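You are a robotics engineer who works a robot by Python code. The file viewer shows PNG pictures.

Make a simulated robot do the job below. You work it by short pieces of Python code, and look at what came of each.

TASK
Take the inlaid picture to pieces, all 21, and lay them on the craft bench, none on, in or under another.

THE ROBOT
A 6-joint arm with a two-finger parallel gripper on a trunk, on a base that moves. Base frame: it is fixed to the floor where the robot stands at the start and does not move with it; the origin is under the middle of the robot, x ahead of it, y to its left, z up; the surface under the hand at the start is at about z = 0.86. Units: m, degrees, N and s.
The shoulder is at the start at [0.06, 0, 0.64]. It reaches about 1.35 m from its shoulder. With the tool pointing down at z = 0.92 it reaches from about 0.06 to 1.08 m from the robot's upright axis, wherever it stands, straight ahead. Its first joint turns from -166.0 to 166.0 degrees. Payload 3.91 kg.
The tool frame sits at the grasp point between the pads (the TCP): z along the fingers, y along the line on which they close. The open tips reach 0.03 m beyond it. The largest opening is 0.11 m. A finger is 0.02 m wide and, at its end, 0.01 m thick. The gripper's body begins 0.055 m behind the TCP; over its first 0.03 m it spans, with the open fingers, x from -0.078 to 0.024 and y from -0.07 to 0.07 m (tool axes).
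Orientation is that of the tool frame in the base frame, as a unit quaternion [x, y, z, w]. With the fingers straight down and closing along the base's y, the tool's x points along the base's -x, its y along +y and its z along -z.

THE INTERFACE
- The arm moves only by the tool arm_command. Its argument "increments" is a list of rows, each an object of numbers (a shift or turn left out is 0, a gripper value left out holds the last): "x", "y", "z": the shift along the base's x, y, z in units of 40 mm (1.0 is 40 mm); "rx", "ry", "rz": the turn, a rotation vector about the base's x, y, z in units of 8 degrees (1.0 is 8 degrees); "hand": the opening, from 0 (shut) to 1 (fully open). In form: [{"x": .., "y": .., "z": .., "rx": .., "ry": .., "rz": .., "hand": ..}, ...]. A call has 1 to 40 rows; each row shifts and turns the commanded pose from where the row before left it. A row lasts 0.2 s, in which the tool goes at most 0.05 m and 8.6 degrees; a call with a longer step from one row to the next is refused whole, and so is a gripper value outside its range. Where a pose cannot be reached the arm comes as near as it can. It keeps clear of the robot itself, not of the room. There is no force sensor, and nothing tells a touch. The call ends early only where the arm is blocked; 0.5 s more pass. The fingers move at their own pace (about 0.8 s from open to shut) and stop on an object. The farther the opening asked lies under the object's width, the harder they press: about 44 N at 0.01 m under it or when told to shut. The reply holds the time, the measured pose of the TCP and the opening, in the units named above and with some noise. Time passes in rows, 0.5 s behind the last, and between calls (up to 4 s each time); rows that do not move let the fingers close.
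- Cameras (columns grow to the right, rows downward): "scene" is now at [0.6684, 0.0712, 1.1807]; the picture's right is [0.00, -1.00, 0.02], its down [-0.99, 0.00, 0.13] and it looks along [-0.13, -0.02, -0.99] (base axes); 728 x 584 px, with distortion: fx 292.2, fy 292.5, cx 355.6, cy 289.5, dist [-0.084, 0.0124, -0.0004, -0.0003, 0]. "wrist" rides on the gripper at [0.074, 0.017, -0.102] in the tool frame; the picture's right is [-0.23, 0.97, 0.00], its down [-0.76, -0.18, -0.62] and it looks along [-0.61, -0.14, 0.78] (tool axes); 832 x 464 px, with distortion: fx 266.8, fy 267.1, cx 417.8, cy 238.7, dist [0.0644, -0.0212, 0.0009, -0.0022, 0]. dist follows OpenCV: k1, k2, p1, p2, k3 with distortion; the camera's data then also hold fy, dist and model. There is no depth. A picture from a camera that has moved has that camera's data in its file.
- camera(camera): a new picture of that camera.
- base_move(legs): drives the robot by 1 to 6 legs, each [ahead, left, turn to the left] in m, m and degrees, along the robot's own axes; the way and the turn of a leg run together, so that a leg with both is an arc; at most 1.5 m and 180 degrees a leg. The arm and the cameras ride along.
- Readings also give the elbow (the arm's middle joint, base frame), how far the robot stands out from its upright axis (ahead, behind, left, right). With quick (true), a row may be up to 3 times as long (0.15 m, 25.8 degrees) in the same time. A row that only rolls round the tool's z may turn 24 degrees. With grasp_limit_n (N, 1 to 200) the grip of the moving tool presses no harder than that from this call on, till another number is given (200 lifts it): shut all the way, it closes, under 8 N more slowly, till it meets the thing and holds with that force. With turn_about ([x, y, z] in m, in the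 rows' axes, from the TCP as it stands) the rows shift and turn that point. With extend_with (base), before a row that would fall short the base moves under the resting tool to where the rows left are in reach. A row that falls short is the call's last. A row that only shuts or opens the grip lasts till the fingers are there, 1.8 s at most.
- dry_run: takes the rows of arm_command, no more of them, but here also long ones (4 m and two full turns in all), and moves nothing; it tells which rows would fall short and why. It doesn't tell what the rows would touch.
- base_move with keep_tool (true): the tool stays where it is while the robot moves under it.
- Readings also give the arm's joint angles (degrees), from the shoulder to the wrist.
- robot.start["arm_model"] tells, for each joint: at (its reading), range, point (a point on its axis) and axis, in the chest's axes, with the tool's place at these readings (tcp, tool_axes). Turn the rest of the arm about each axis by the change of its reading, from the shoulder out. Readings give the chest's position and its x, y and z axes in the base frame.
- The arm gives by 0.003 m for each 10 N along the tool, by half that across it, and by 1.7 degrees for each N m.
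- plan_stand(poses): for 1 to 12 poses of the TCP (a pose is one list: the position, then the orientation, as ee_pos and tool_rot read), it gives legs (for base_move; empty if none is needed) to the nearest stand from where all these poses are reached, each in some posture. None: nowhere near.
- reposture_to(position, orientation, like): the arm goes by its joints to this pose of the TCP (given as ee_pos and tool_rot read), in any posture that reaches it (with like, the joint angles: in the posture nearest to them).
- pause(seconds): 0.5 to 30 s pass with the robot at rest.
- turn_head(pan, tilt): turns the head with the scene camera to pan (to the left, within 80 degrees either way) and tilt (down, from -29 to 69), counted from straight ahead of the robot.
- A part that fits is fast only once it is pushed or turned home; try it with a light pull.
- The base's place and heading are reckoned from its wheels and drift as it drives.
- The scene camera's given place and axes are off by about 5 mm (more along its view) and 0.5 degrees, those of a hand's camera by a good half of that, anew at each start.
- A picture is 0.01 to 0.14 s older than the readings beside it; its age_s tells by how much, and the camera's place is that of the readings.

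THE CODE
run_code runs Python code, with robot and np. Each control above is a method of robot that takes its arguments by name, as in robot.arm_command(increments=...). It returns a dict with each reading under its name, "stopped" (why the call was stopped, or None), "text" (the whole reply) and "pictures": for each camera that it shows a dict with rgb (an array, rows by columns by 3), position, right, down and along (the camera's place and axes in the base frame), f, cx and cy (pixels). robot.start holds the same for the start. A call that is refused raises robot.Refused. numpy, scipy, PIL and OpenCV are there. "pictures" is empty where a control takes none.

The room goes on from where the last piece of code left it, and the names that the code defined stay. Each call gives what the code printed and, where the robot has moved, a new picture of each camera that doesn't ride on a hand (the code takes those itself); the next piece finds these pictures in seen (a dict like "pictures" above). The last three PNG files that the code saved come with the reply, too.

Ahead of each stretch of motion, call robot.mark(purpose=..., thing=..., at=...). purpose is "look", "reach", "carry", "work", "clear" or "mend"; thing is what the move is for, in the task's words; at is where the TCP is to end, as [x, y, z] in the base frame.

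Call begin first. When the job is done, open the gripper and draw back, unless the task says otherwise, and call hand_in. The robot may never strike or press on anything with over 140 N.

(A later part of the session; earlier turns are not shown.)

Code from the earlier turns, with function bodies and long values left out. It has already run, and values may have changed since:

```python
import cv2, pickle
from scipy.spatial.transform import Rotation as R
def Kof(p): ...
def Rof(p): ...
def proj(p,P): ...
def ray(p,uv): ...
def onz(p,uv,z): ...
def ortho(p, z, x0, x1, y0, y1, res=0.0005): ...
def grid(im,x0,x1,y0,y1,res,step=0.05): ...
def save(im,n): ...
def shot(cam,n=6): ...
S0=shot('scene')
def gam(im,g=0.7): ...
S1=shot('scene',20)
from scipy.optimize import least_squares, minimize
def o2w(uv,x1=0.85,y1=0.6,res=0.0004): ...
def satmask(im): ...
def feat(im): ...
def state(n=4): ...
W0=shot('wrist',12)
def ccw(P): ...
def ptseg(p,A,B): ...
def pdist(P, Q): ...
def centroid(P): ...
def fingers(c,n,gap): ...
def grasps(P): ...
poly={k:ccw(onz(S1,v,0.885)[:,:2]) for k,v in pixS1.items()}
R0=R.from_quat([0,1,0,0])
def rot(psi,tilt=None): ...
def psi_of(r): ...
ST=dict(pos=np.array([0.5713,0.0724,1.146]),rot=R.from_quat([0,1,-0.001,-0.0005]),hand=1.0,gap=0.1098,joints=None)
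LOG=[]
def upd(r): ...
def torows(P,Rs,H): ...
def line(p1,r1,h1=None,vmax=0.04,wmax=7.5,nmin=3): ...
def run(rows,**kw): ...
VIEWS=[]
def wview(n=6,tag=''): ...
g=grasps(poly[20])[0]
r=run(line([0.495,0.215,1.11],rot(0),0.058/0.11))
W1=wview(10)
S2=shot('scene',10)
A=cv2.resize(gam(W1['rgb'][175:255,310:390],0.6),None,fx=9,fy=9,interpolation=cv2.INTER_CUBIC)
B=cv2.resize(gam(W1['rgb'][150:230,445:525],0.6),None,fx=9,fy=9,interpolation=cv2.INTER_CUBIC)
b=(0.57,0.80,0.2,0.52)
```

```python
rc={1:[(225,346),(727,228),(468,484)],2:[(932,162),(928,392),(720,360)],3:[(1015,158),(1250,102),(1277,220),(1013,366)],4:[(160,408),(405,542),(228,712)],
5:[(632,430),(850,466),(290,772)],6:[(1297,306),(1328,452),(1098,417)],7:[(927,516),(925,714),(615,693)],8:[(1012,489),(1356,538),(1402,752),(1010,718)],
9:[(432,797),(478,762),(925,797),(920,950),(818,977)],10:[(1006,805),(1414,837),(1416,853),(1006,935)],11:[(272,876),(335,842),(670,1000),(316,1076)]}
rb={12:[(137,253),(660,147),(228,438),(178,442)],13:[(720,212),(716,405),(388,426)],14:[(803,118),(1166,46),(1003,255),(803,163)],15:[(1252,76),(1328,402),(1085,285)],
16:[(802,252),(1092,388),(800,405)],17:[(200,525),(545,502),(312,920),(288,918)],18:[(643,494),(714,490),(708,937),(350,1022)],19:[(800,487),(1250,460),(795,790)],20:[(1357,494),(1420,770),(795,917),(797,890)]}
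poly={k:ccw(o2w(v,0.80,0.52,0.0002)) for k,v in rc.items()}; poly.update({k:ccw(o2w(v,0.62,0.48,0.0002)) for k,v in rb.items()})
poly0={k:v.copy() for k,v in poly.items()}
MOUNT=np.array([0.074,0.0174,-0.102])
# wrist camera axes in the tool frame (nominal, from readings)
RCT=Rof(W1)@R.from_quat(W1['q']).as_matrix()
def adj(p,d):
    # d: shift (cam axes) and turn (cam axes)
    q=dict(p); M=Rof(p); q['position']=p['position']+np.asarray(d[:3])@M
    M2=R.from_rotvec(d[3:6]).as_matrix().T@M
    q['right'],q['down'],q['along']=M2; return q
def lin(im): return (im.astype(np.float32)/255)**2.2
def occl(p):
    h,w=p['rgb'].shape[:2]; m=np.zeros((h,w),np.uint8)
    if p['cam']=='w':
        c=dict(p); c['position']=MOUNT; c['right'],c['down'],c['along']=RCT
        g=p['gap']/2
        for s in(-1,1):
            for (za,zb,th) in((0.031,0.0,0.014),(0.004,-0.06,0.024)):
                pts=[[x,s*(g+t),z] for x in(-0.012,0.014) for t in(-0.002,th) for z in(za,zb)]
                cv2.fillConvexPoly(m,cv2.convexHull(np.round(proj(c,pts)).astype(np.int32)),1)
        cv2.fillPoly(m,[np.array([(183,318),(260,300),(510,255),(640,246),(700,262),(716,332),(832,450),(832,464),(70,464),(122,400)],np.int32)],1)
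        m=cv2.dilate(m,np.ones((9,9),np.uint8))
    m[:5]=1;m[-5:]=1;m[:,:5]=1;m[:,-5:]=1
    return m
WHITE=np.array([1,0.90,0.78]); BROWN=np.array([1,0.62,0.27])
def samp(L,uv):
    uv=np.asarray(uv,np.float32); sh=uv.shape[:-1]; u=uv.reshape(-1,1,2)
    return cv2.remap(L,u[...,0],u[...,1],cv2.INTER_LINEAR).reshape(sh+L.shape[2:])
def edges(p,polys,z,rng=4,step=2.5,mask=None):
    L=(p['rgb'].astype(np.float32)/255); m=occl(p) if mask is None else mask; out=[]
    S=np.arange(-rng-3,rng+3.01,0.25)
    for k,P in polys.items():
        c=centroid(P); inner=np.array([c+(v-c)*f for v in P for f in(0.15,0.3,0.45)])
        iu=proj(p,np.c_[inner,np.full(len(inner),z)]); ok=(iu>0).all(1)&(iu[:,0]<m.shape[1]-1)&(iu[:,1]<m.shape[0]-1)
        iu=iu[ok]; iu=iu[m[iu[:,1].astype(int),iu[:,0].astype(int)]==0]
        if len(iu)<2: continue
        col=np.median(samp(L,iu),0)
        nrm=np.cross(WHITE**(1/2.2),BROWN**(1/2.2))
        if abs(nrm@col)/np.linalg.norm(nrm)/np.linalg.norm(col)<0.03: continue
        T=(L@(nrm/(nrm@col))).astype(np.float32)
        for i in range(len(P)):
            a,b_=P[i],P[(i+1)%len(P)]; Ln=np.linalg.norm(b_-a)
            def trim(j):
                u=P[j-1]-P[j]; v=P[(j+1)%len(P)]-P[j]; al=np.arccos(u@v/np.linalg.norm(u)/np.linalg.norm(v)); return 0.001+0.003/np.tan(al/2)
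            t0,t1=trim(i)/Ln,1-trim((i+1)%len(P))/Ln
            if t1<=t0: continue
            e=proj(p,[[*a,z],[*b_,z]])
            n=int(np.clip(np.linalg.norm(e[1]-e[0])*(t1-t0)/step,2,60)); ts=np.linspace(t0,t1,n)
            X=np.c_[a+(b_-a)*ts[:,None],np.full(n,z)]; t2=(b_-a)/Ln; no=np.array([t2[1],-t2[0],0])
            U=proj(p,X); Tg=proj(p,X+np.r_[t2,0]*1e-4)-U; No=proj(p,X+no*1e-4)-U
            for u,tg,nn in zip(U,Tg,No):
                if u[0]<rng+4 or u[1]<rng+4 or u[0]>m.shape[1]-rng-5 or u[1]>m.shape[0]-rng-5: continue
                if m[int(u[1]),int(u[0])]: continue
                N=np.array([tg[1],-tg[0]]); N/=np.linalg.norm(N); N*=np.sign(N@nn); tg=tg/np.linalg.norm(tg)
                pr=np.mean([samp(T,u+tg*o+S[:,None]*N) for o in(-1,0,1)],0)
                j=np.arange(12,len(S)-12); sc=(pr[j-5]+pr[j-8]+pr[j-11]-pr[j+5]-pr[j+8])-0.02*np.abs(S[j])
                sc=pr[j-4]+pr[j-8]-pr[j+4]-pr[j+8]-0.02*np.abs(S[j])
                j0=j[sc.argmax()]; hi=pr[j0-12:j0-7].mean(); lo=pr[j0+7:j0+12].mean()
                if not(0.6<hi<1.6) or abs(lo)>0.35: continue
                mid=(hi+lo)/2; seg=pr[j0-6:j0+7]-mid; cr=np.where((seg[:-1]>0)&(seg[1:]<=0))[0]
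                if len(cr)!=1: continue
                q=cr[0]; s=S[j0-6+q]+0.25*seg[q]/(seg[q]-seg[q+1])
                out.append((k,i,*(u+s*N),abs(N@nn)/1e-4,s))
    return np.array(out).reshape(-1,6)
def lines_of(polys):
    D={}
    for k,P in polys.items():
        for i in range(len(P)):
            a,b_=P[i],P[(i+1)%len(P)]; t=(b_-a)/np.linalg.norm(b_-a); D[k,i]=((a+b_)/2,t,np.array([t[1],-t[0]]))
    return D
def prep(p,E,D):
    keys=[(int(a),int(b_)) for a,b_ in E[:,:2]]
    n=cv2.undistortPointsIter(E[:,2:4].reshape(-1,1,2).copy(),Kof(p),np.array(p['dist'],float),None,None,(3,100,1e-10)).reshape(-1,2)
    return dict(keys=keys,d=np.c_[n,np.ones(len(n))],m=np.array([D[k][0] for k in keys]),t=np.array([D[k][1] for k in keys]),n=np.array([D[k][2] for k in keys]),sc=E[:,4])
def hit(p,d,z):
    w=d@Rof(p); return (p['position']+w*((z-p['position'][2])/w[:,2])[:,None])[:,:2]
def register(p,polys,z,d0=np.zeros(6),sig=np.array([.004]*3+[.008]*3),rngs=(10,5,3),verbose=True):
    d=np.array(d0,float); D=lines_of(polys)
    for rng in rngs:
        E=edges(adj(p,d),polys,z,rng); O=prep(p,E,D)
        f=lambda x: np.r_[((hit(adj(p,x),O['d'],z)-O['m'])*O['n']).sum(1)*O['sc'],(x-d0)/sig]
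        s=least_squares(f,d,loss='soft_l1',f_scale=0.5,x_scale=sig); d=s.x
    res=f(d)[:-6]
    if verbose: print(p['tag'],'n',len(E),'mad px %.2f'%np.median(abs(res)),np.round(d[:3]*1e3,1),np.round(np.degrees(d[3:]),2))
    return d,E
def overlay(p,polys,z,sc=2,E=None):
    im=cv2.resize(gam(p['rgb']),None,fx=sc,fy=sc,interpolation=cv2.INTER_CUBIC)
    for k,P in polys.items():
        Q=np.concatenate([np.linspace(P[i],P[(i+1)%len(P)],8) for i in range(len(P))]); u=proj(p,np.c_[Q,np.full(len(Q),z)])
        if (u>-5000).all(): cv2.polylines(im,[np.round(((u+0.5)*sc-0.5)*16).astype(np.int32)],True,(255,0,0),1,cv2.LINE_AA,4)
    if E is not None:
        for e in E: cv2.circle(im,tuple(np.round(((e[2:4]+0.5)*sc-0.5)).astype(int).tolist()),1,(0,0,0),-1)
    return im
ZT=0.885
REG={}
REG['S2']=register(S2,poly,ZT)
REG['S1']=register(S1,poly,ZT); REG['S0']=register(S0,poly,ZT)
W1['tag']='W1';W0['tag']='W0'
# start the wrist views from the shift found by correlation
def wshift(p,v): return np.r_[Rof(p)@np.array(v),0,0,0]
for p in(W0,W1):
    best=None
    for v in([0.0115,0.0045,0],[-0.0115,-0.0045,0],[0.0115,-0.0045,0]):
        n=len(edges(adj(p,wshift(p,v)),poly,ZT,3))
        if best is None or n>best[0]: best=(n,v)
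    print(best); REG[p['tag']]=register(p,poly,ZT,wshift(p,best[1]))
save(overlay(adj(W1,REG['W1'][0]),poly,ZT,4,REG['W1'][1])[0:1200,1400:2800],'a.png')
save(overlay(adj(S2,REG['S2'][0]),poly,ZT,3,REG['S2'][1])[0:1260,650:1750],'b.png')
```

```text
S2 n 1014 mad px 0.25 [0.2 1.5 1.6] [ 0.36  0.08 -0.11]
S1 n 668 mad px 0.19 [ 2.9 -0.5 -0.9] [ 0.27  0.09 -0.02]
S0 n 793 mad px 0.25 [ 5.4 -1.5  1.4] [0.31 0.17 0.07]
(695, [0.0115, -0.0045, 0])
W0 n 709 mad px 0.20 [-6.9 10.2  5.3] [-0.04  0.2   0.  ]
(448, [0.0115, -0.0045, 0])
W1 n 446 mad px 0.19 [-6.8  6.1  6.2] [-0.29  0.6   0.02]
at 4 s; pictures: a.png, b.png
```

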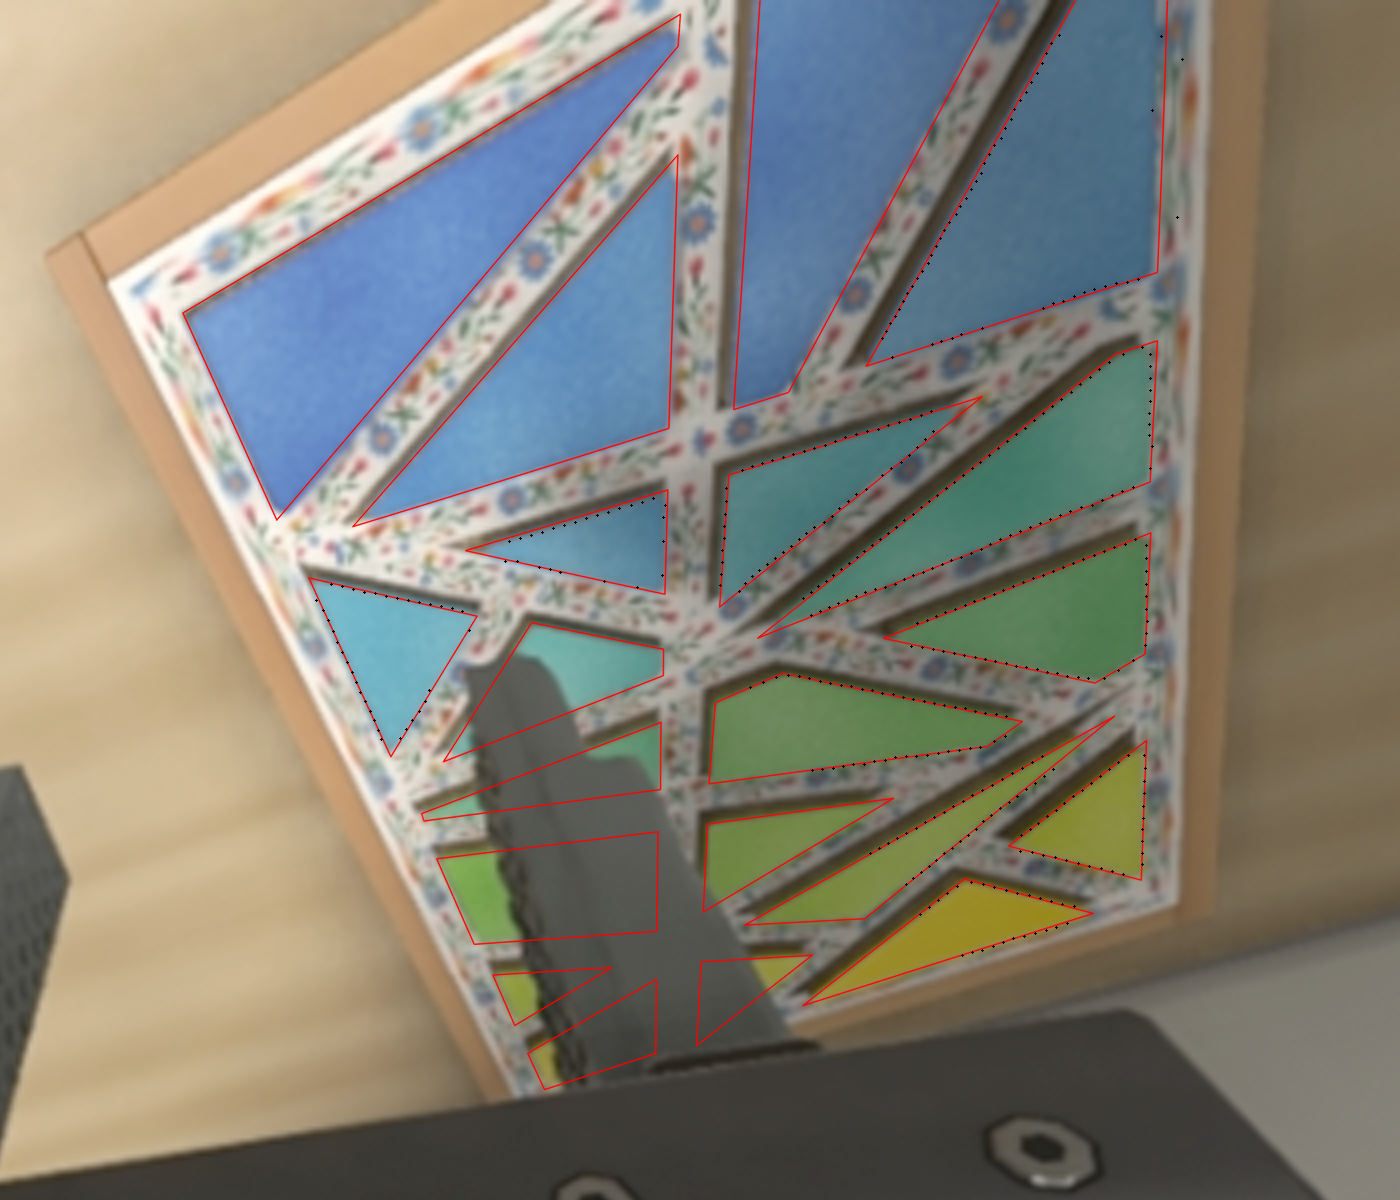

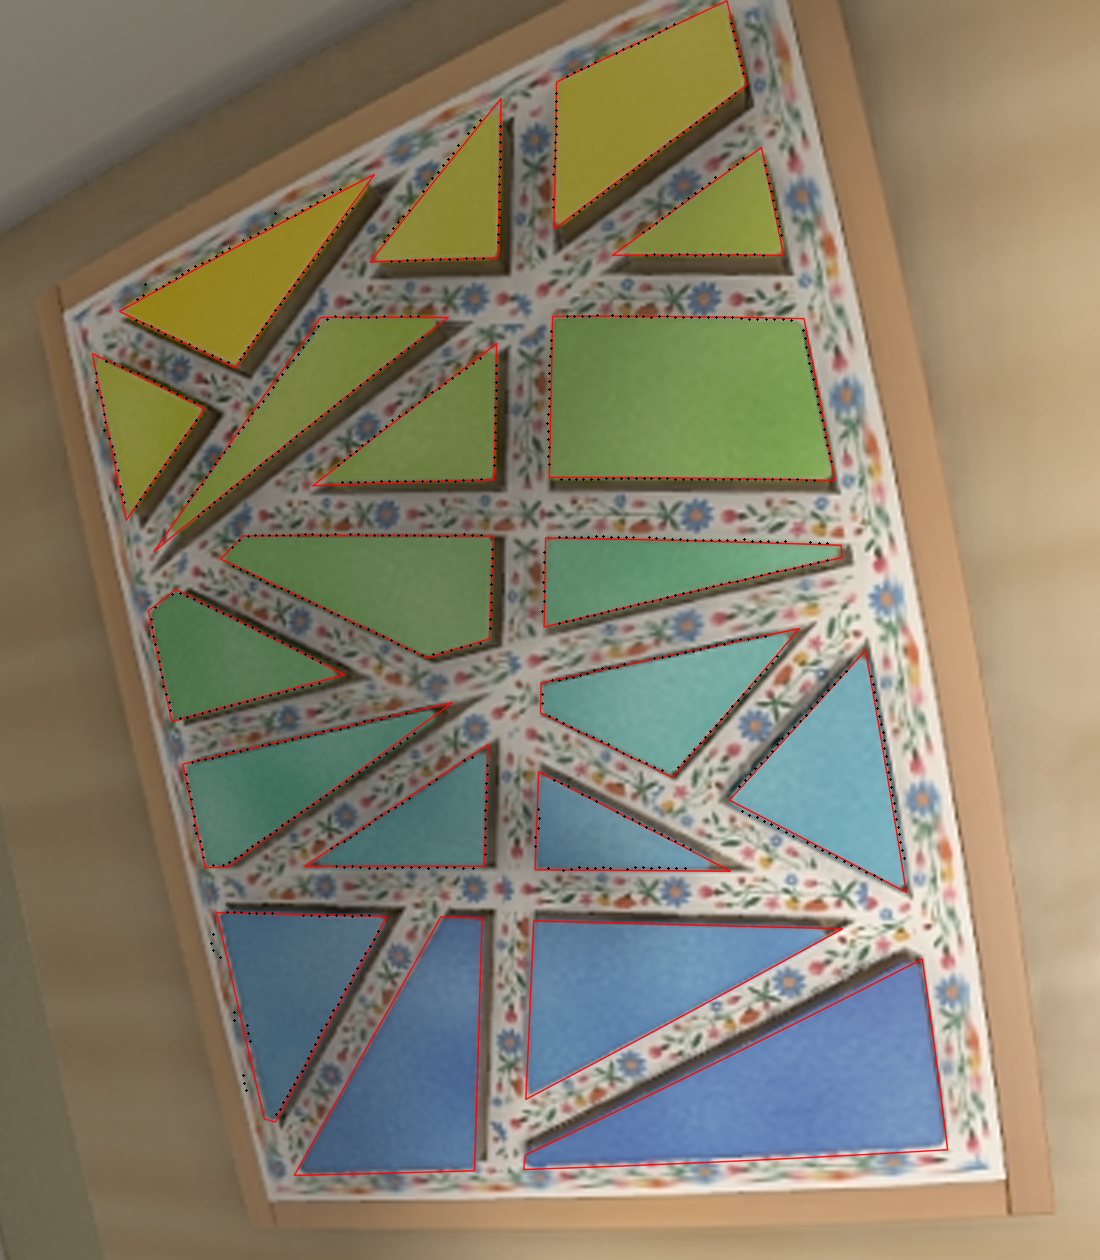

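```python
import inspect
src_edges_w='''
'''
def colw(col):
    a=WHITE**(1/2.2)*0.7; b_=BROWN**(1/2.2)*0.4
    C=np.outer(a,a)+np.outer(b_,b_)+0.0015*np.eye(3); w=np.linalg.solve(C,col); return w/(w@col)
def edges(p,polys,z,rng=4,step=2.5,mask=None):
    L=(p['rgb'].astype(np.float32)/255); m=occl(p) if mask is None else mask; out=[]
    S=np.arange(-rng-3,rng+3.01,0.25)
    for k,P in polys.items():
        c=centroid(P); inner=np.array([c+(v-c)*f for v in P for f in(0.15,0.3,0.45,0.6)])
        iu=proj(p,np.c_[inner,np.full(len(inner),z)]); ok=(iu>0).all(1)&(iu[:,0]<m.shape[1]-1)&(iu[:,1]<m.shape[0]-1)
        iu=iu[ok]; iu=iu[m[iu[:,1].astype(int),iu[:,0].astype(int)]==0]
        if len(iu)<2: continue
        col=np.median(samp(L,iu),0)
        T=(L@colw(col)).astype(np.float32)
        for i in range(len(P)):
            a,b_=P[i],P[(i+1)%len(P)]; Ln=np.linalg.norm(b_-a)
            def trim(j):
                u=P[j-1]-P[j]; v=P[(j+1)%len(P)]-P[j]; al=np.arccos(u@v/np.linalg.norm(u)/np.linalg.norm(v)); return 0.001+0.003/np.tan(al/2)
            t0,t1=trim(i)/Ln,1-trim((i+1)%len(P))/Ln
            if t1<=t0: continue
            e=proj(p,[[*a,z],[*b_,z]])
            n=int(np.clip(np.linalg.norm(e[1]-e[0])*(t1-t0)/step,2,50)); ts=np.linspace(t0,t1,n)
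            X=np.c_[a+(b_-a)*ts[:,None],np.full(n,z)]; t2=(b_-a)/Ln; no=np.array([t2[1],-t2[0],0])
            U=proj(p,X); Tg=proj(p,X+np.r_[t2,0]*1e-4)-U; No=proj(p,X+no*1e-4)-U
            for u,tg,nn in zip(U,Tg,No):
                if u[0]<rng+4 or u[1]<rng+4 or u[0]>m.shape[1]-rng-5 or u[1]>m.shape[0]-rng-5: continue
                if m[int(u[1]),int(u[0])]: continue
                N=np.array([tg[1],-tg[0]]); N/=np.linalg.norm(N); N*=np.sign(N@nn); tg=tg/np.linalg.norm(tg)
                pr=np.mean([samp(T,u+tg*o+S[:,None]*N) for o in(-1,0,1)],0)
                j=np.arange(12,len(S)-12)
                sc=pr[j-4]+pr[j-8]-pr[j+4]-pr[j+8]-0.02*np.abs(S[j])
                j0=j[sc.argmax()]; hi=pr[j0-12:j0-7].mean(); lo=pr[j0+7:j0+12].mean()
                if not(0.6<hi<1.6) or abs(lo)>0.45 or hi-lo<0.45: continue
                mid=(hi+lo)/2; seg=pr[j0-6:j0+7]-mid; cr=np.where((seg[:-1]>0)&(seg[1:]<=0))[0]
                if len(cr)!=1: continue
                q=cr[0]; s=S[j0-6+q]+0.25*seg[q]/(seg[q]-seg[q+1])
                out.append((k,i,*(u+s*N),abs(N@nn)/1e-4,s))
    return np.array(out).reshape(-1,6)
def z9(o,uv): return np.array(o)+(np.array(uv,float)+0.5)/9-0.5
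TIPOBS=[(0.1098,-1,1,z9((265,185),(405,136))),(0.1098,-1,-1,z9((265,185),(549,385))),(0.1098,1,1,z9((505,140),(126,138))),(0.1098,1,-1,z9((505,140),(129,452))),
        (0.0579,-1,1,z9((310,175),(408,143))),(0.0579,-1,-1,z9((310,175),(519,405))),(0.0579,1,1,z9((445,150),(188,157)))]
CT=dict(W1); CT['position']=MOUNT; CT['right'],CT['down'],CT['along']=RCT
def toolpose(w):
    Rt=Rof(w).T@RCT   # tool axes in base
    return w['position']-Rt@MOUNT,Rt
def wadj(p,e,c):
    # e: shift and turn of the whole hand about point c (base axes)
    q=dict(p); Q=R.from_rotvec(e[3:6]).as_matrix(); q['position']=c+Q@(p['position']-c)+e[:3]
    q['right'],q['down'],q['along']=Rof(p)@Q.T; return q
def verts(P,D,k,par):
    Ls=[]
    for i in range(len(P)):
        m,t,n=D[k,i]; o,a=par[k,i]; nn=n-a*t; Ls.append((nn,nn@(m+o*n)))
    return np.array([np.linalg.solve(np.array([Ls[i-1][0],Ls[i][0]]),[Ls[i-1][1],Ls[i][1]]) for i in range(len(P))])
from scipy.sparse import lil_matrix
def bundle(stops,polys,x0=None,sp=0.0005,sr=0.001):
    # stops: list of dict(c=tool point, views=[(p,E)])
    D=lines_of(polys); keys=list(D); ki={k:i for i,k in enumerate(keys)}; nl=len(keys); ns=len(stops)
    Os=[]
    for si,s in enumerate(stops):
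        for p,E in s['views']:
            O=prep(p,E,D); O['idx']=np.array([ki[k] for k in O['keys']]); Os.append((si,p,O))
    NG=18
    sig=np.r_[[.003]*3,[.005]*3,[.006]*3,[.009]*3,0.02,0.003,0.001,0.002,0.0005,0.0005,np.tile([sp]*3+[sr]*3,ns),np.tile([0.02,0.05],nl)]
    mu=np.zeros(len(sig)); mu[12]=0.885; mu[13]=0.03; mu[14]=0.01
    def f(x):
        out=[]; lp=x[NG+6*ns:].reshape(-1,2)
        for si,p,O in Os:
            q=wadj(adj(p,x[0:6] if p['cam']=='w' else x[6:12]),x[NG+6*si:NG+6*si+6],stops[si]['c'])
            h=hit(q,O['d'],x[12])-O['m']; l=lp[O['idx']]
            out.append((((h*O['n']).sum(1)-l[:,0]-l[:,1]*(h*O['t']).sum(1))*O['sc']-x[16 if p['cam']=='w' else 17]*500)/0.6)
        c=adj(CT,x[:6]); pts=np.array([[sx*x[14],sy*(g+x[15])/2,x[13]] for g,sy,sx,_ in TIPOBS])
        out.append(((proj(c,pts)-np.array([o[3] for o in TIPOBS]))/0.4).ravel())
        return np.concatenate(out)
    x=mu.copy()
    if x0 is not None: x[:NG]=x0[:NG]
    for it in range(6):
        r0=f(x); J=np.empty((len(r0),len(x)))
        for j in range(NG+6*ns): dx=np.zeros(len(x)); dx[j]=sig[j]*1e-3; J[:,j]=(f(x+dx)-r0)/1e-3
        for a in(0,1):
            dx=np.zeros(len(x)); dx[NG+6*ns+a::2]=sig[NG+6*ns+a::2]*1e-3; d=(f(x+dx)-r0)/1e-3
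            idx=np.concatenate([O['idx'] for _,_,O in Os]); J[:,NG+6*ns+a::2]=0; J[np.arange(len(idx)),NG+6*ns+a+2*idx]=d[:len(idx)]
        w=np.ones(len(r0)) if it<2 else 1/(1+(r0/0.8)**2); w[-2*len(TIPOBS):]=1
        H=J.T@(J*w[:,None])+np.eye(len(x)); x=x-np.linalg.solve(H,J.T@(w*r0)+(x-mu)/sig)*sig
    sd=np.sqrt(np.diag(np.linalg.inv(H)))*sig; r0=f(x)
    print('mad px %.3f'%(np.median(abs(r0))*0.6),'tips res',np.round(r0[-2*len(TIPOBS):]*0.4,1))
    print('wrist',np.round(x[:3]*1e3,2),np.round(np.degrees(x[3:6]),2),'sd',np.round(sd[:3]*1e3,2),np.round(np.degrees(sd[3:6]),2))
    print('scene',np.round(x[6:9]*1e3,2),np.round(np.degrees(x[9:12]),2))
    print('ztop,tipz,hw,gapoff,bias',np.round(x[12:18]*1e3,2),'sd',np.round(sd[12:18]*1e3,2))
    for si in range(ns): e=x[NG+6*si:NG+6*si+6]; print(' stop',si,np.round(e[:3]*1e3,2),np.round(np.degrees(e[3:]),2))
    lp=x[NG+6*ns:].reshape(-1,2); par={k:lp[i] for i,k in enumerate(keys)}
    # short edges with few data follow their neighbours
    new={k:verts(P,D,k,par) for k,P in polys.items()}
    return x,new
for p in(S0,S1,S2,W0,W1): REG[p['tag']]=register(p,poly,ZT,REG[p['tag']][0],rngs=(3,))
stops=[dict(c=toolpose(W0)[0],views=[(p,REG[p['tag']][1]) for p in(W0,S0,S1)]),dict(c=toolpose(W1)[0],views=[(p,REG[p['tag']][1]) for p in(W1,S2)])]
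XB,poly1=bundle(stops,poly)
for k in poly1: print(k,np.round((poly1[k]-poly[k])*1e3,1).tolist())
```

```text
S0 n 1007 mad px 0.23 [ 6.1 -2.   1.7] [0.28 0.07 0.  ]
S1 n 878 mad px 0.20 [ 2.8 -1.1 -1.5] [ 0.17  0.12 -0.01]
S2 n 1352 mad px 0.25 [-0.2  0.2  0.6] [ 0.05  0.11 -0.01]
W0 n 719 mad px 0.20 [-7.   9.8  4.8] [-0.1   0.18  0.03]
W1 n 749 mad px 0.23 [-3.9  8.8  1.2] [-0.1  -0.07 -0.19]
mad px 0.105 tips res [ 0.1  0.5 -0.2  0.6  0.5 -0.4 -0.1 -0.7  0.5  0.1  0.6  0.  -0.2 -0.4]
wrist [1.9  3.73 2.98] [-0.01  0.04  0.14] sd [0.2  0.42 0.44] [0.06 0.06 0.05]
scene [-4.62  4.79  5.78] [ 0.22 -0.07  0.2 ]
ztop,tipz,hw,gapoff,bias [ 8.8841e+02  2.5190e+01  9.5200e+00  4.1000e-01 -6.0000e-02 -7.0000e-02] sd [1.59 0.78 0.1  0.52 0.11 0.11]
 stop 0 [ 0.05 -0.48  0.01] [-0.04 -0.02 -0.02]
 stop 1 [ 0.06  0.41 -0.01] [-0.05 -0.04  0.02]
1 [[-5.9, 2.5], [-6.7, 0.7], [-6.6, 3.5]]
2 [[-7.4, 4.8], [-7.4, 4.1], [-6.8, 4.0]]
3 [[-8.0, 4.8], [-8.4, 5.6], [-8.9, 5.5], [-8.3, 4.5]]
4 [[-5.0, 1.5], [-5.8, 2.0], [-6.3, 1.7]]
5 [[-8.0, 6.6], [-6.5, 3.3], [-7.3, 1.9]]
6 [[-7.4, 5.3], [-7.5, 5.4], [-7.5, 5.7]]
7 [[-5.3, 3.9], [-6.1, 4.6], [-7.0, 4.3]]
8 [[-6.6, 5.5], [-6.2, 6.4], [-7.1, 7.0], [-6.7, 5.1]]
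9 [[-4.5, 5.3], [-5.5, 4.5], [-5.5, 4.9], [-5.3, 2.9], [-5.6, 3.4]]
10 [[-5.3, 5.3], [-4.4, -0.5], [-6.0, -0.7], [-5.4, 5.4]]
11 [[-3.9, 2.8], [-5.0, 2.4], [-5.5, 2.8], [-5.2, 2.5]]
12 [[-2.7, 2.9], [-2.7, 4.6], [-4.3, 2.1], [-4.2, 3.3]]
13 [[-3.8, 4.5], [-4.3, 5.3], [-5.3, 5.3]]
14 [[-4.5, 5.2], [-3.9, 6.3], [-5.2, 5.6], [-5.2, 5.2]]
15 [[-4.9, 7.5], [-4.3, 6.7], [-5.1, 6.5]]
16 [[-3.4, 5.6], [-3.5, 6.4], [-4.2, 5.6]]
17 [[0.3, 3.4], [0.3, 3.9], [-2.9, 4.2], [-2.4, 3.5]]
18 [[-0.7, 4.7], [-1.5, 5.7], [-3.9, 5.2], [-4.0, 4.7]]
19 [[-2.1, 6.1], [-3.9, 7.0], [-3.4, 6.2]]
20 [[2.6, -0.2], [0.1, -0.0], [-2.2, 8.6], [-3.2, 8.7]]
at 4 s; pictures: none, as the robot has not moved
```

```python
poly=poly1; ZT=XB[12]; TIPZ=XB[13]; FW=0.0195; RC=0.002
def inset(P,r):
    Ls=[]
    for i in range(len(P)):
        t=P[(i+1)%len(P)]-P[i]; t=t/np.linalg.norm(t); n=np.array([t[1],-t[0]]); Ls.append((n,n@P[i]-r))
    return np.array([np.linalg.solve(np.array([Ls[i-1][0],Ls[i][0]]),[Ls[i-1][1],Ls[i][1]]) for i in range(len(P))])
def rounded(P,r=RC):
    Q=inset(P,r); a=np.radians(np.arange(0,360,30)+7); pts=(Q[:,None]+r*np.c_[np.cos(a),np.sin(a)][None]).reshape(-1,2)
    from scipy.spatial import ConvexHull
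    return pts[ConvexHull(pts).vertices]
def grasps(P):
    G=[]; Q=inset(P,RC)
    for i in range(len(P)):
        a,b_=P[i],P[(i+1)%len(P)]; L=np.linalg.norm(b_-a); t=(b_-a)/L; n=np.array([-t[1],t[0]])
        h=(Q-a)@n+RC; j=h.argmax(); s=(Q[j]-a)@t; s0=(Q[i]-a)@t; s1=(Q[(i+1)%len(P)]-a)@t
        u=P[j-1]-P[j]; v=P[(j+1)%len(P)]-P[j]; ang=np.degrees(np.arccos(u@v/np.linalg.norm(u)/np.linalg.norm(v)))
        if h[j]<0.095 and min(s-s0,s1-s)>0.002:
            G.append(dict(edge=i,kind='v',c=a+t*s+n*h[j]/2,n=n,w=h[j],ang=ang,foot=min(s-s0,s1-s)))
        for m in range(i+1,len(P)):
            t2=P[(m+1)%len(P)]-P[m]; L2=np.linalg.norm(t2); t2=t2/L2
            if t@t2<-np.cos(np.radians(8)) and min(L,L2)>0.04:
                tm=(t-t2)/np.linalg.norm(t-t2); nm=np.array([-tm[1],tm[0]]); c=centroid(P)
                lo=min(np.linalg.solve(np.c_[nm,-t],a-(c+tm*o))[0] for o in(-FW/2,FW/2)); hi=max(np.linalg.solve(np.c_[nm,-t2],P[m]-(c+tm*o))[0] for o in(-FW/2,FW/2))
                G.append(dict(edge=100+i,kind='p',c=c+nm*(lo+hi)/2,n=nm,w=hi-lo,ang=180,foot=0.02))
    return G
def wrap(a): return (a+180)%360-180
def gpsi(g,flip): return wrap(np.degrees(np.arctan2(g['n'][1],g['n'][0]))-90+180*flip)
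g=grasps(poly[20]); print(g); g=g[0]
psi=min((gpsi(g,f) for f in(0,1)),key=abs); print(psi)
def truepose():
    w=robot.camera(camera='wrist')['pictures']['wrist']; return toolpose(w)
def goto_true(p1,r1,h1=None,**kw):
    tp,Rt=truepose(); ST['pos']=tp; ST['rot']=R.from_matrix(Rt); return line(p1,r1,h1,**kw)
HOV=np.r_[g['c'],ZT+TIPZ+0.03]
r=run(goto_true(HOV,rot(psi),(g['w']+0.010)/0.11)); print(r['stands out'])
print('aim',HOV,'camera-derived',truepose()[0])
W2=wview(10); W2.update(cam='w',tag='W2'); S3=shot('scene',10); S3.update(cam='s',tag='S3')
REG['W2']=register(W2,poly,ZT,XB[:6],rngs=(8,4,3)); REG['S3']=register(S3,poly,ZT,XB[6:12],rngs=(12,6,3))
save(overlay(adj(W2,XB[:6]),poly,ZT,2,REG['W2'][1]),'a.png'); save(overlay(adj(S3,XB[6:12]),poly,ZT,2,REG['S3'][1]),'b.png')
```

```text
[{'edge': 3, 'kind': 'v', 'c': array([0.48442357, 0.2206122 ]), 'n': array([-0.81476412, -0.57979257]), 'w': np.float64(0.050858451088050774), 'ang': np.float64(89.94236221160233), 'foot': np.float64(0.019182006142630787)}]
-54.56404553134578
t 6.1 [0.4844, 0.2217, 0.9455] [0.457, 0.889, -0.003, 0.003] psi -54.4 gap 0.0612 [-27.8, -10.9, 0.0, 114.1, -0.4, 76.8, 82.3]
[0.601, 0.305, 0.317, 0.305]
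aim [0.48442357 0.2206122  0.94360426] camera-derived [0.48332861 0.22102497 0.94463948]
view 2 cam in tool [ 0.0739  0.0163 -0.1012]
W2 n 727 mad px 0.15 [ 3.8 -0.5  2.3] [-0.42 -0.34  0.02]
S3 n 1275 mad px 0.12 [-4.2  6.8  6.8] [0.17 0.16 0.21]
at 6 s; pictures: scene, a.png, b.png
```

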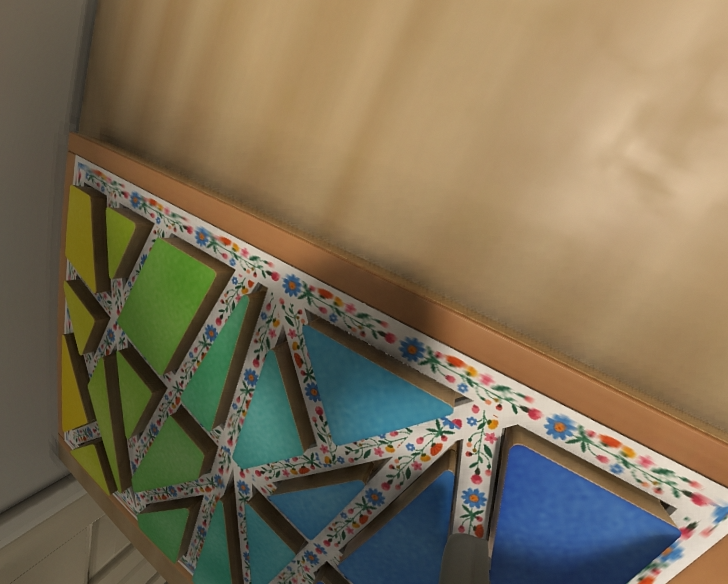

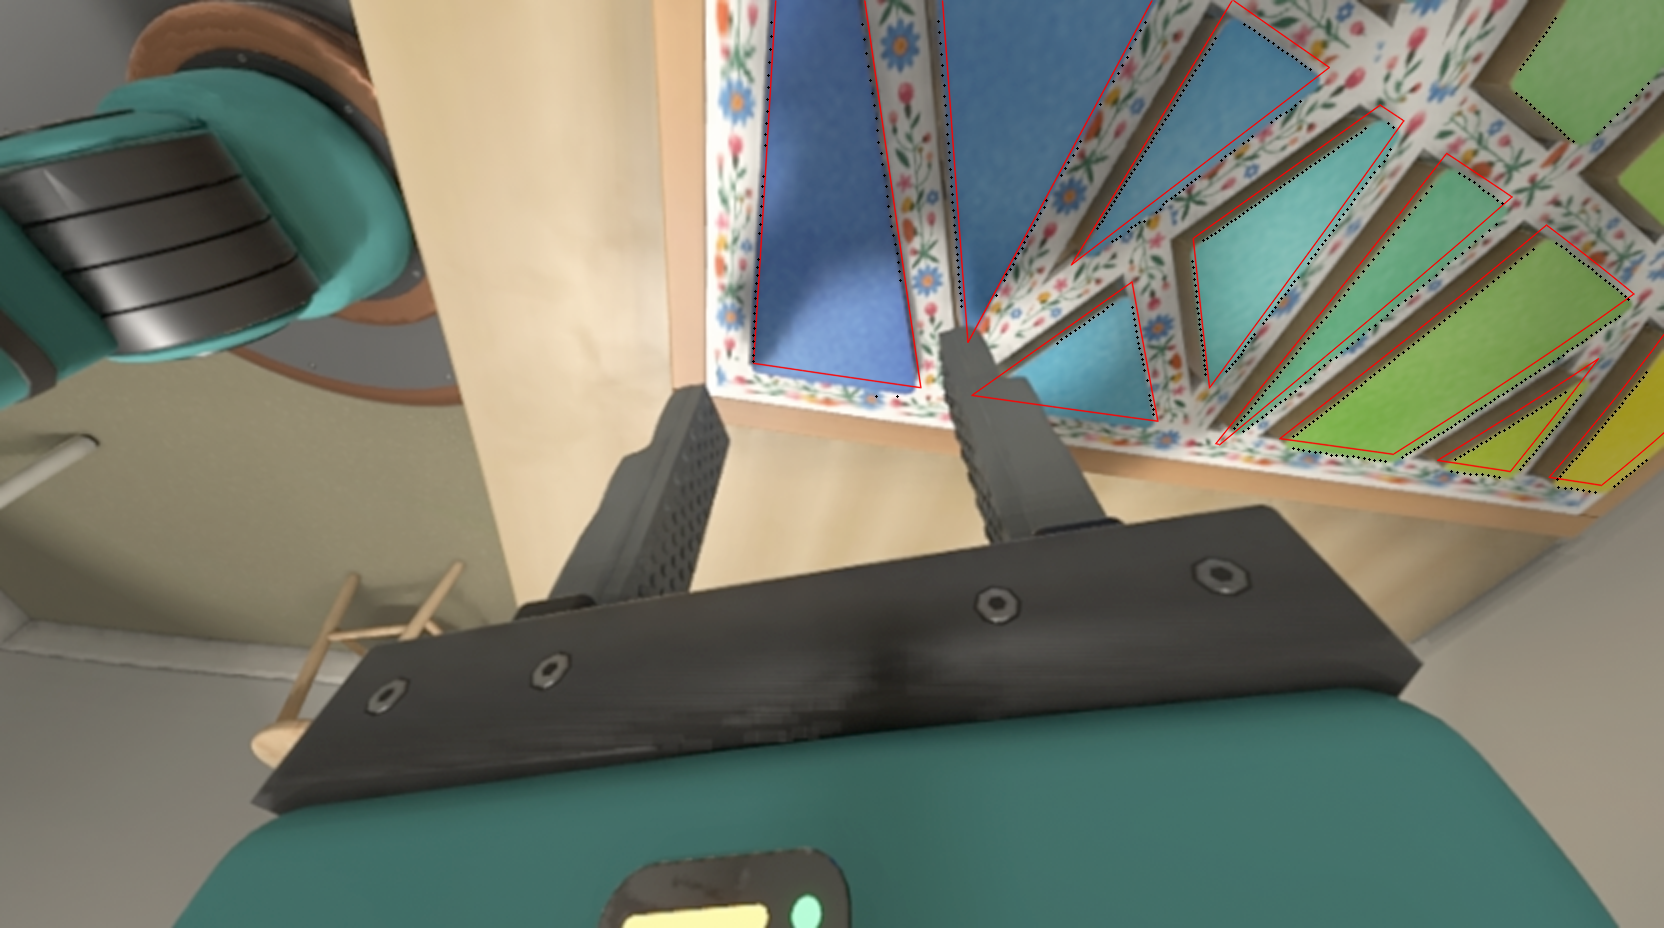

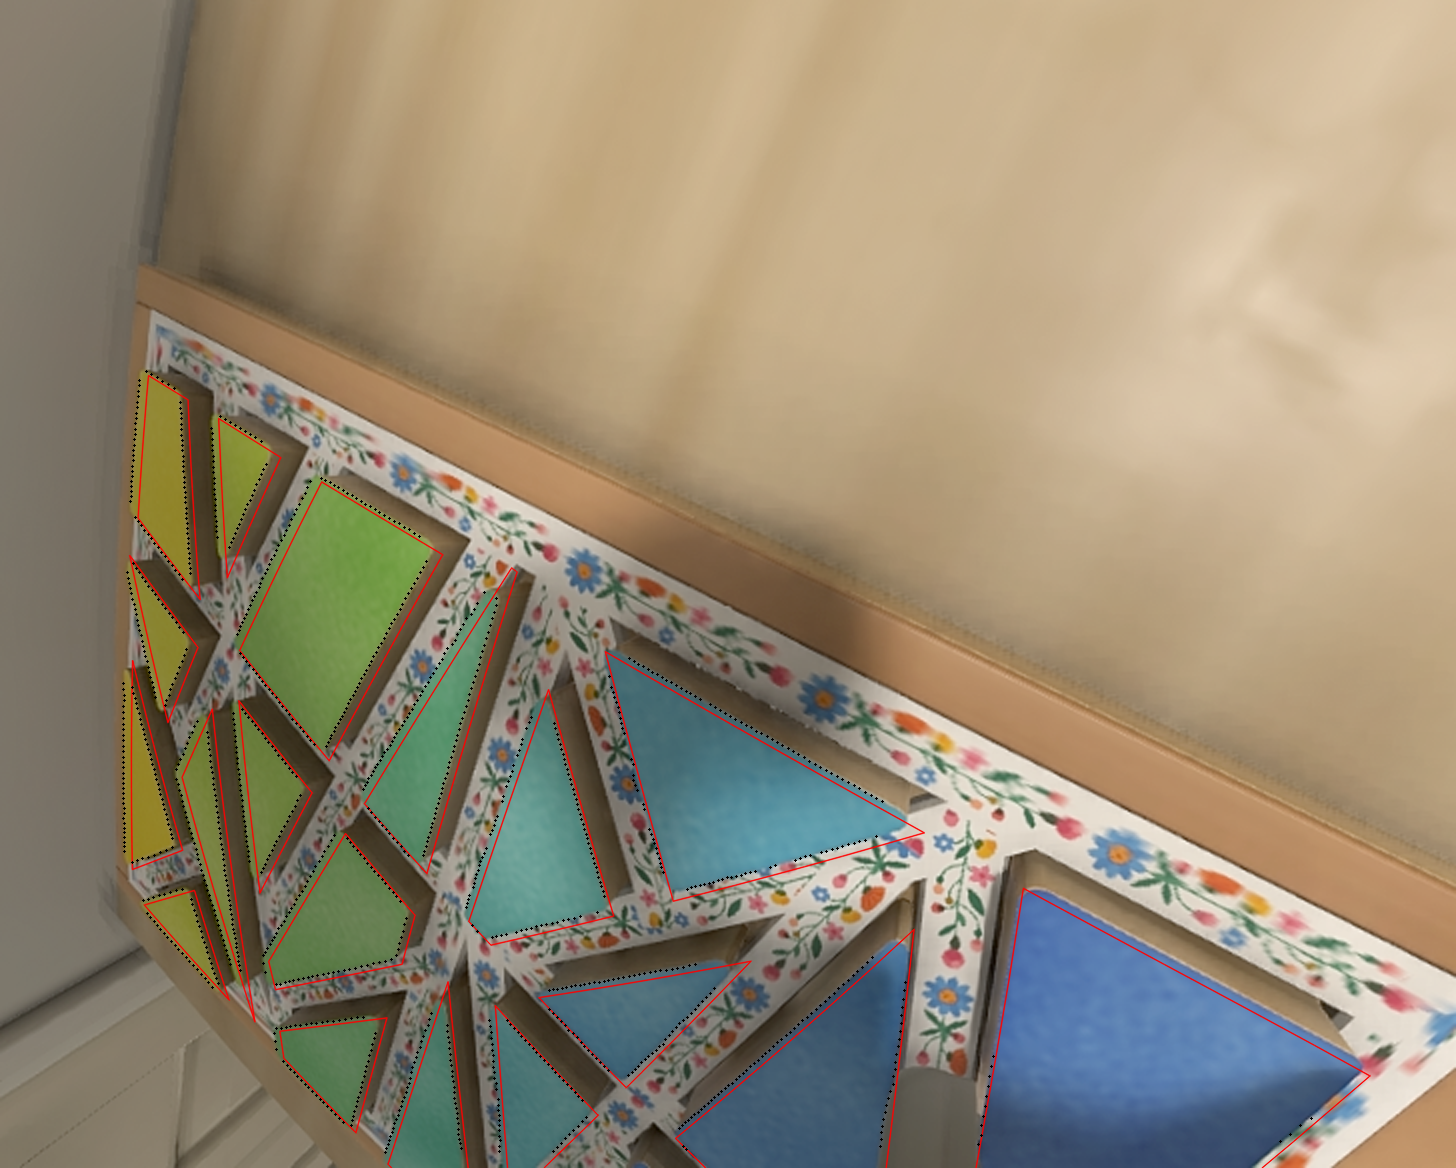

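```python
ALLV=[[W0,S0,S1],[W1,S2],[W2,S3]]
def viewof(p,x,si): return wadj(adj(p,x[0:6] if p['cam']=='w' else x[6:12]),x[18+6*si:24+6*si],toolpose(ALLV[si][0])[0])
stops=[dict(c=toolpose(V[0])[0],views=[(p,REG[p['tag']][1]) for p in V]) for V in ALLV]
XB,poly=bundle(stops,poly,XB,sp=0.0007,sr=0.002)
for it in range(2):
    stops=[dict(c=toolpose(V[0])[0],views=[(p,edges(viewof(p,XB,si),poly,XB[12],2)) for p in V]) for si,V in enumerate(ALLV)]
    XB,poly=bundle(stops,poly,XB,sp=0.0007,sr=0.002)
ZT=XB[12]; TIPZ=XB[13]
V={p['tag']:viewof(p,XB,si) for si,Vs in enumerate(ALLV) for p in Vs}
def hp(im,s=6):
    l=cv2.cvtColor(im,cv2.COLOR_RGB2LAB).astype(np.float32)[...,1:]; return cv2.GaussianBlur(l,(0,0),1.5)-cv2.GaussianBlur(l,(0,0),s)
b=(0.47,0.68,0.19,0.26); res=0.0003
xs=b[1]-np.arange(int(round((b[1]-b[0])/res)))*res; ys=b[3]-np.arange(int(round((b[3]-b[2])/res)))*res
m=np.zeros((len(xs),len(ys)),np.uint8)
a,c=poly[20][np.argmin(poly[20][:,1])],poly[8][np.argmin(poly[8][:,1])]; t=(c-a)/np.linalg.norm(c-a); n=np.array([t[1],-t[0]])
q=np.array([a+n*0.004,c+n*0.004,c+n*0.011,a+n*0.011]); cv2.fillPoly(m,[np.c_[(b[3]-q[:,1])/res,(b[1]-q[:,0])/res].astype(np.int32)],1)
for z in np.arange(0.874,0.8861,0.001):
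    o=[]
    for pa,pb in(('S3','S2'),('S3','S1'),('S3','S0')):
        A=hp(ortho(V[pa],z,*b,res=res))[m>0].ravel(); B=hp(ortho(V[pb],z,*b,res=res))[m>0].ravel(); o.append(round(np.corrcoef(A,B)[0,1],3))
    print(round(z,4),o)
save(overlay(V['W2'],poly,ZT,2),'a.png'); save(overlay(V['S3'],poly,ZT,2),'b.png')
```

```text
mad px 0.127 tips res [ 0.2  0.3 -0.1  0.4  0.3 -0.2 -0.3 -0.4  0.   0.1  0.2  0.  -0.2 -0.3]
wrist [2.89 2.37 3.38] [-0.11 -0.27 -0.02] sd [0.16 0.34 0.34] [0.04 0.05 0.04]
scene [-3.41  6.25  5.75] [0.11 0.09 0.19]
ztop,tipz,hw,gapoff,bias [8.9047e+02 2.7220e+01 9.6100e+00 1.1700e+00 1.0000e-02 8.0000e-02] sd [1.11 0.71 0.1  0.49 0.06 0.06]
 stop 0 [ 0.12  0.23 -0.62] [ 0.12 -0.11 -0.01]
 stop 1 [ 0.26  0.02 -0.18] [ 0.01 -0.2  -0.01]
 stop 2 [-0.3  -0.15  0.8 ] [-0.14  0.05  0.  ]
mad px 0.123 tips res [ 0.2  0.3 -0.1  0.4  0.3 -0.2 -0.3 -0.4  0.   0.1  0.2  0.  -0.2 -0.3]
wrist [2.89 2.43 3.33] [-0.11 -0.27 -0.02] sd [0.15 0.34 0.34] [0.04 0.05 0.04]
scene [-3.45  6.34  5.69] [0.11 0.09 0.19]
ztop,tipz,hw,gapoff,bias [8.9067e+02 2.7100e+01 9.6100e+00 1.1400e+00 3.0000e-02 1.0000e-01] sd [1.11 0.71 0.1  0.49 0.06 0.06]
 stop 0 [ 0.06  0.25 -0.69] [ 0.12 -0.1  -0.01]
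 stop 1 [ 0.29 -0.01 -0.18] [ 0.   -0.18 -0.01]
 stop 2 [-0.34 -0.24  0.86] [-0.14  0.05  0.  ]
mad px 0.125 tips res [ 0.2  0.3 -0.1  0.4  0.3 -0.2 -0.3 -0.4  0.   0.1  0.2  0.  -0.2 -0.3]
wrist [2.89 2.43 3.33] [-0.11 -0.27 -0.02] sd [0.15 0.34 0.34] [0.04 0.05 0.04]
scene [-3.45  6.35  5.67] [0.12 0.09 0.19]
ztop,tipz,hw,gapoff,bias [8.907e+02 2.710e+01 9.610e+00 1.140e+00 3.000e-02 1.000e-01] sd [1.11 0.71 0.1  0.49 0.06 0.06]
 stop 0 [ 0.07  0.26 -0.69] [ 0.12 -0.1  -0.  ]
 stop 1 [ 0.28 -0.01 -0.19] [ 0.   -0.18 -0.01]
 stop 2 [-0.35 -0.25  0.87] [-0.14  0.05  0.  ]
0.874 [np.float64(-0.022), np.float64(0.48), np.float64(0.199)]
0.875 [np.float64(-0.134), np.float64(0.472), np.float64(0.267)]
0.876 [np.float64(-0.243), np.float64(0.471), np.float64(0.317)]
0.877 [np.float64(-0.303), np.float64(0.489), np.float64(0.371)]
0.878 [np.float64(-0.261), np.float64(0.531), np.float64(0.449)]
0.879 [np.float64(-0.09), np.float64(0.591), np.float64(0.544)]
0.88 [np.float64(0.188), np.float64(0.657), np.float64(0.637)]
0.881 [np.float64(0.513), np.float64(0.717), np.float64(0.709)]
0.882 [np.float64(0.788), np.float64(0.756), np.float64(0.761)]
0.883 [np.float64(0.895), np.float64(0.76), np.float64(0.782)]
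0.884 [np.float64(0.764), np.float64(0.726), np.float64(0.763)]
0.885 [np.float64(0.443), np.float64(0.659), np.float64(0.7)]
0.886 [np.float64(0.088), np.float64(0.577), np.float64(0.615)]
at 6 s; pictures: a.png, b.png
```

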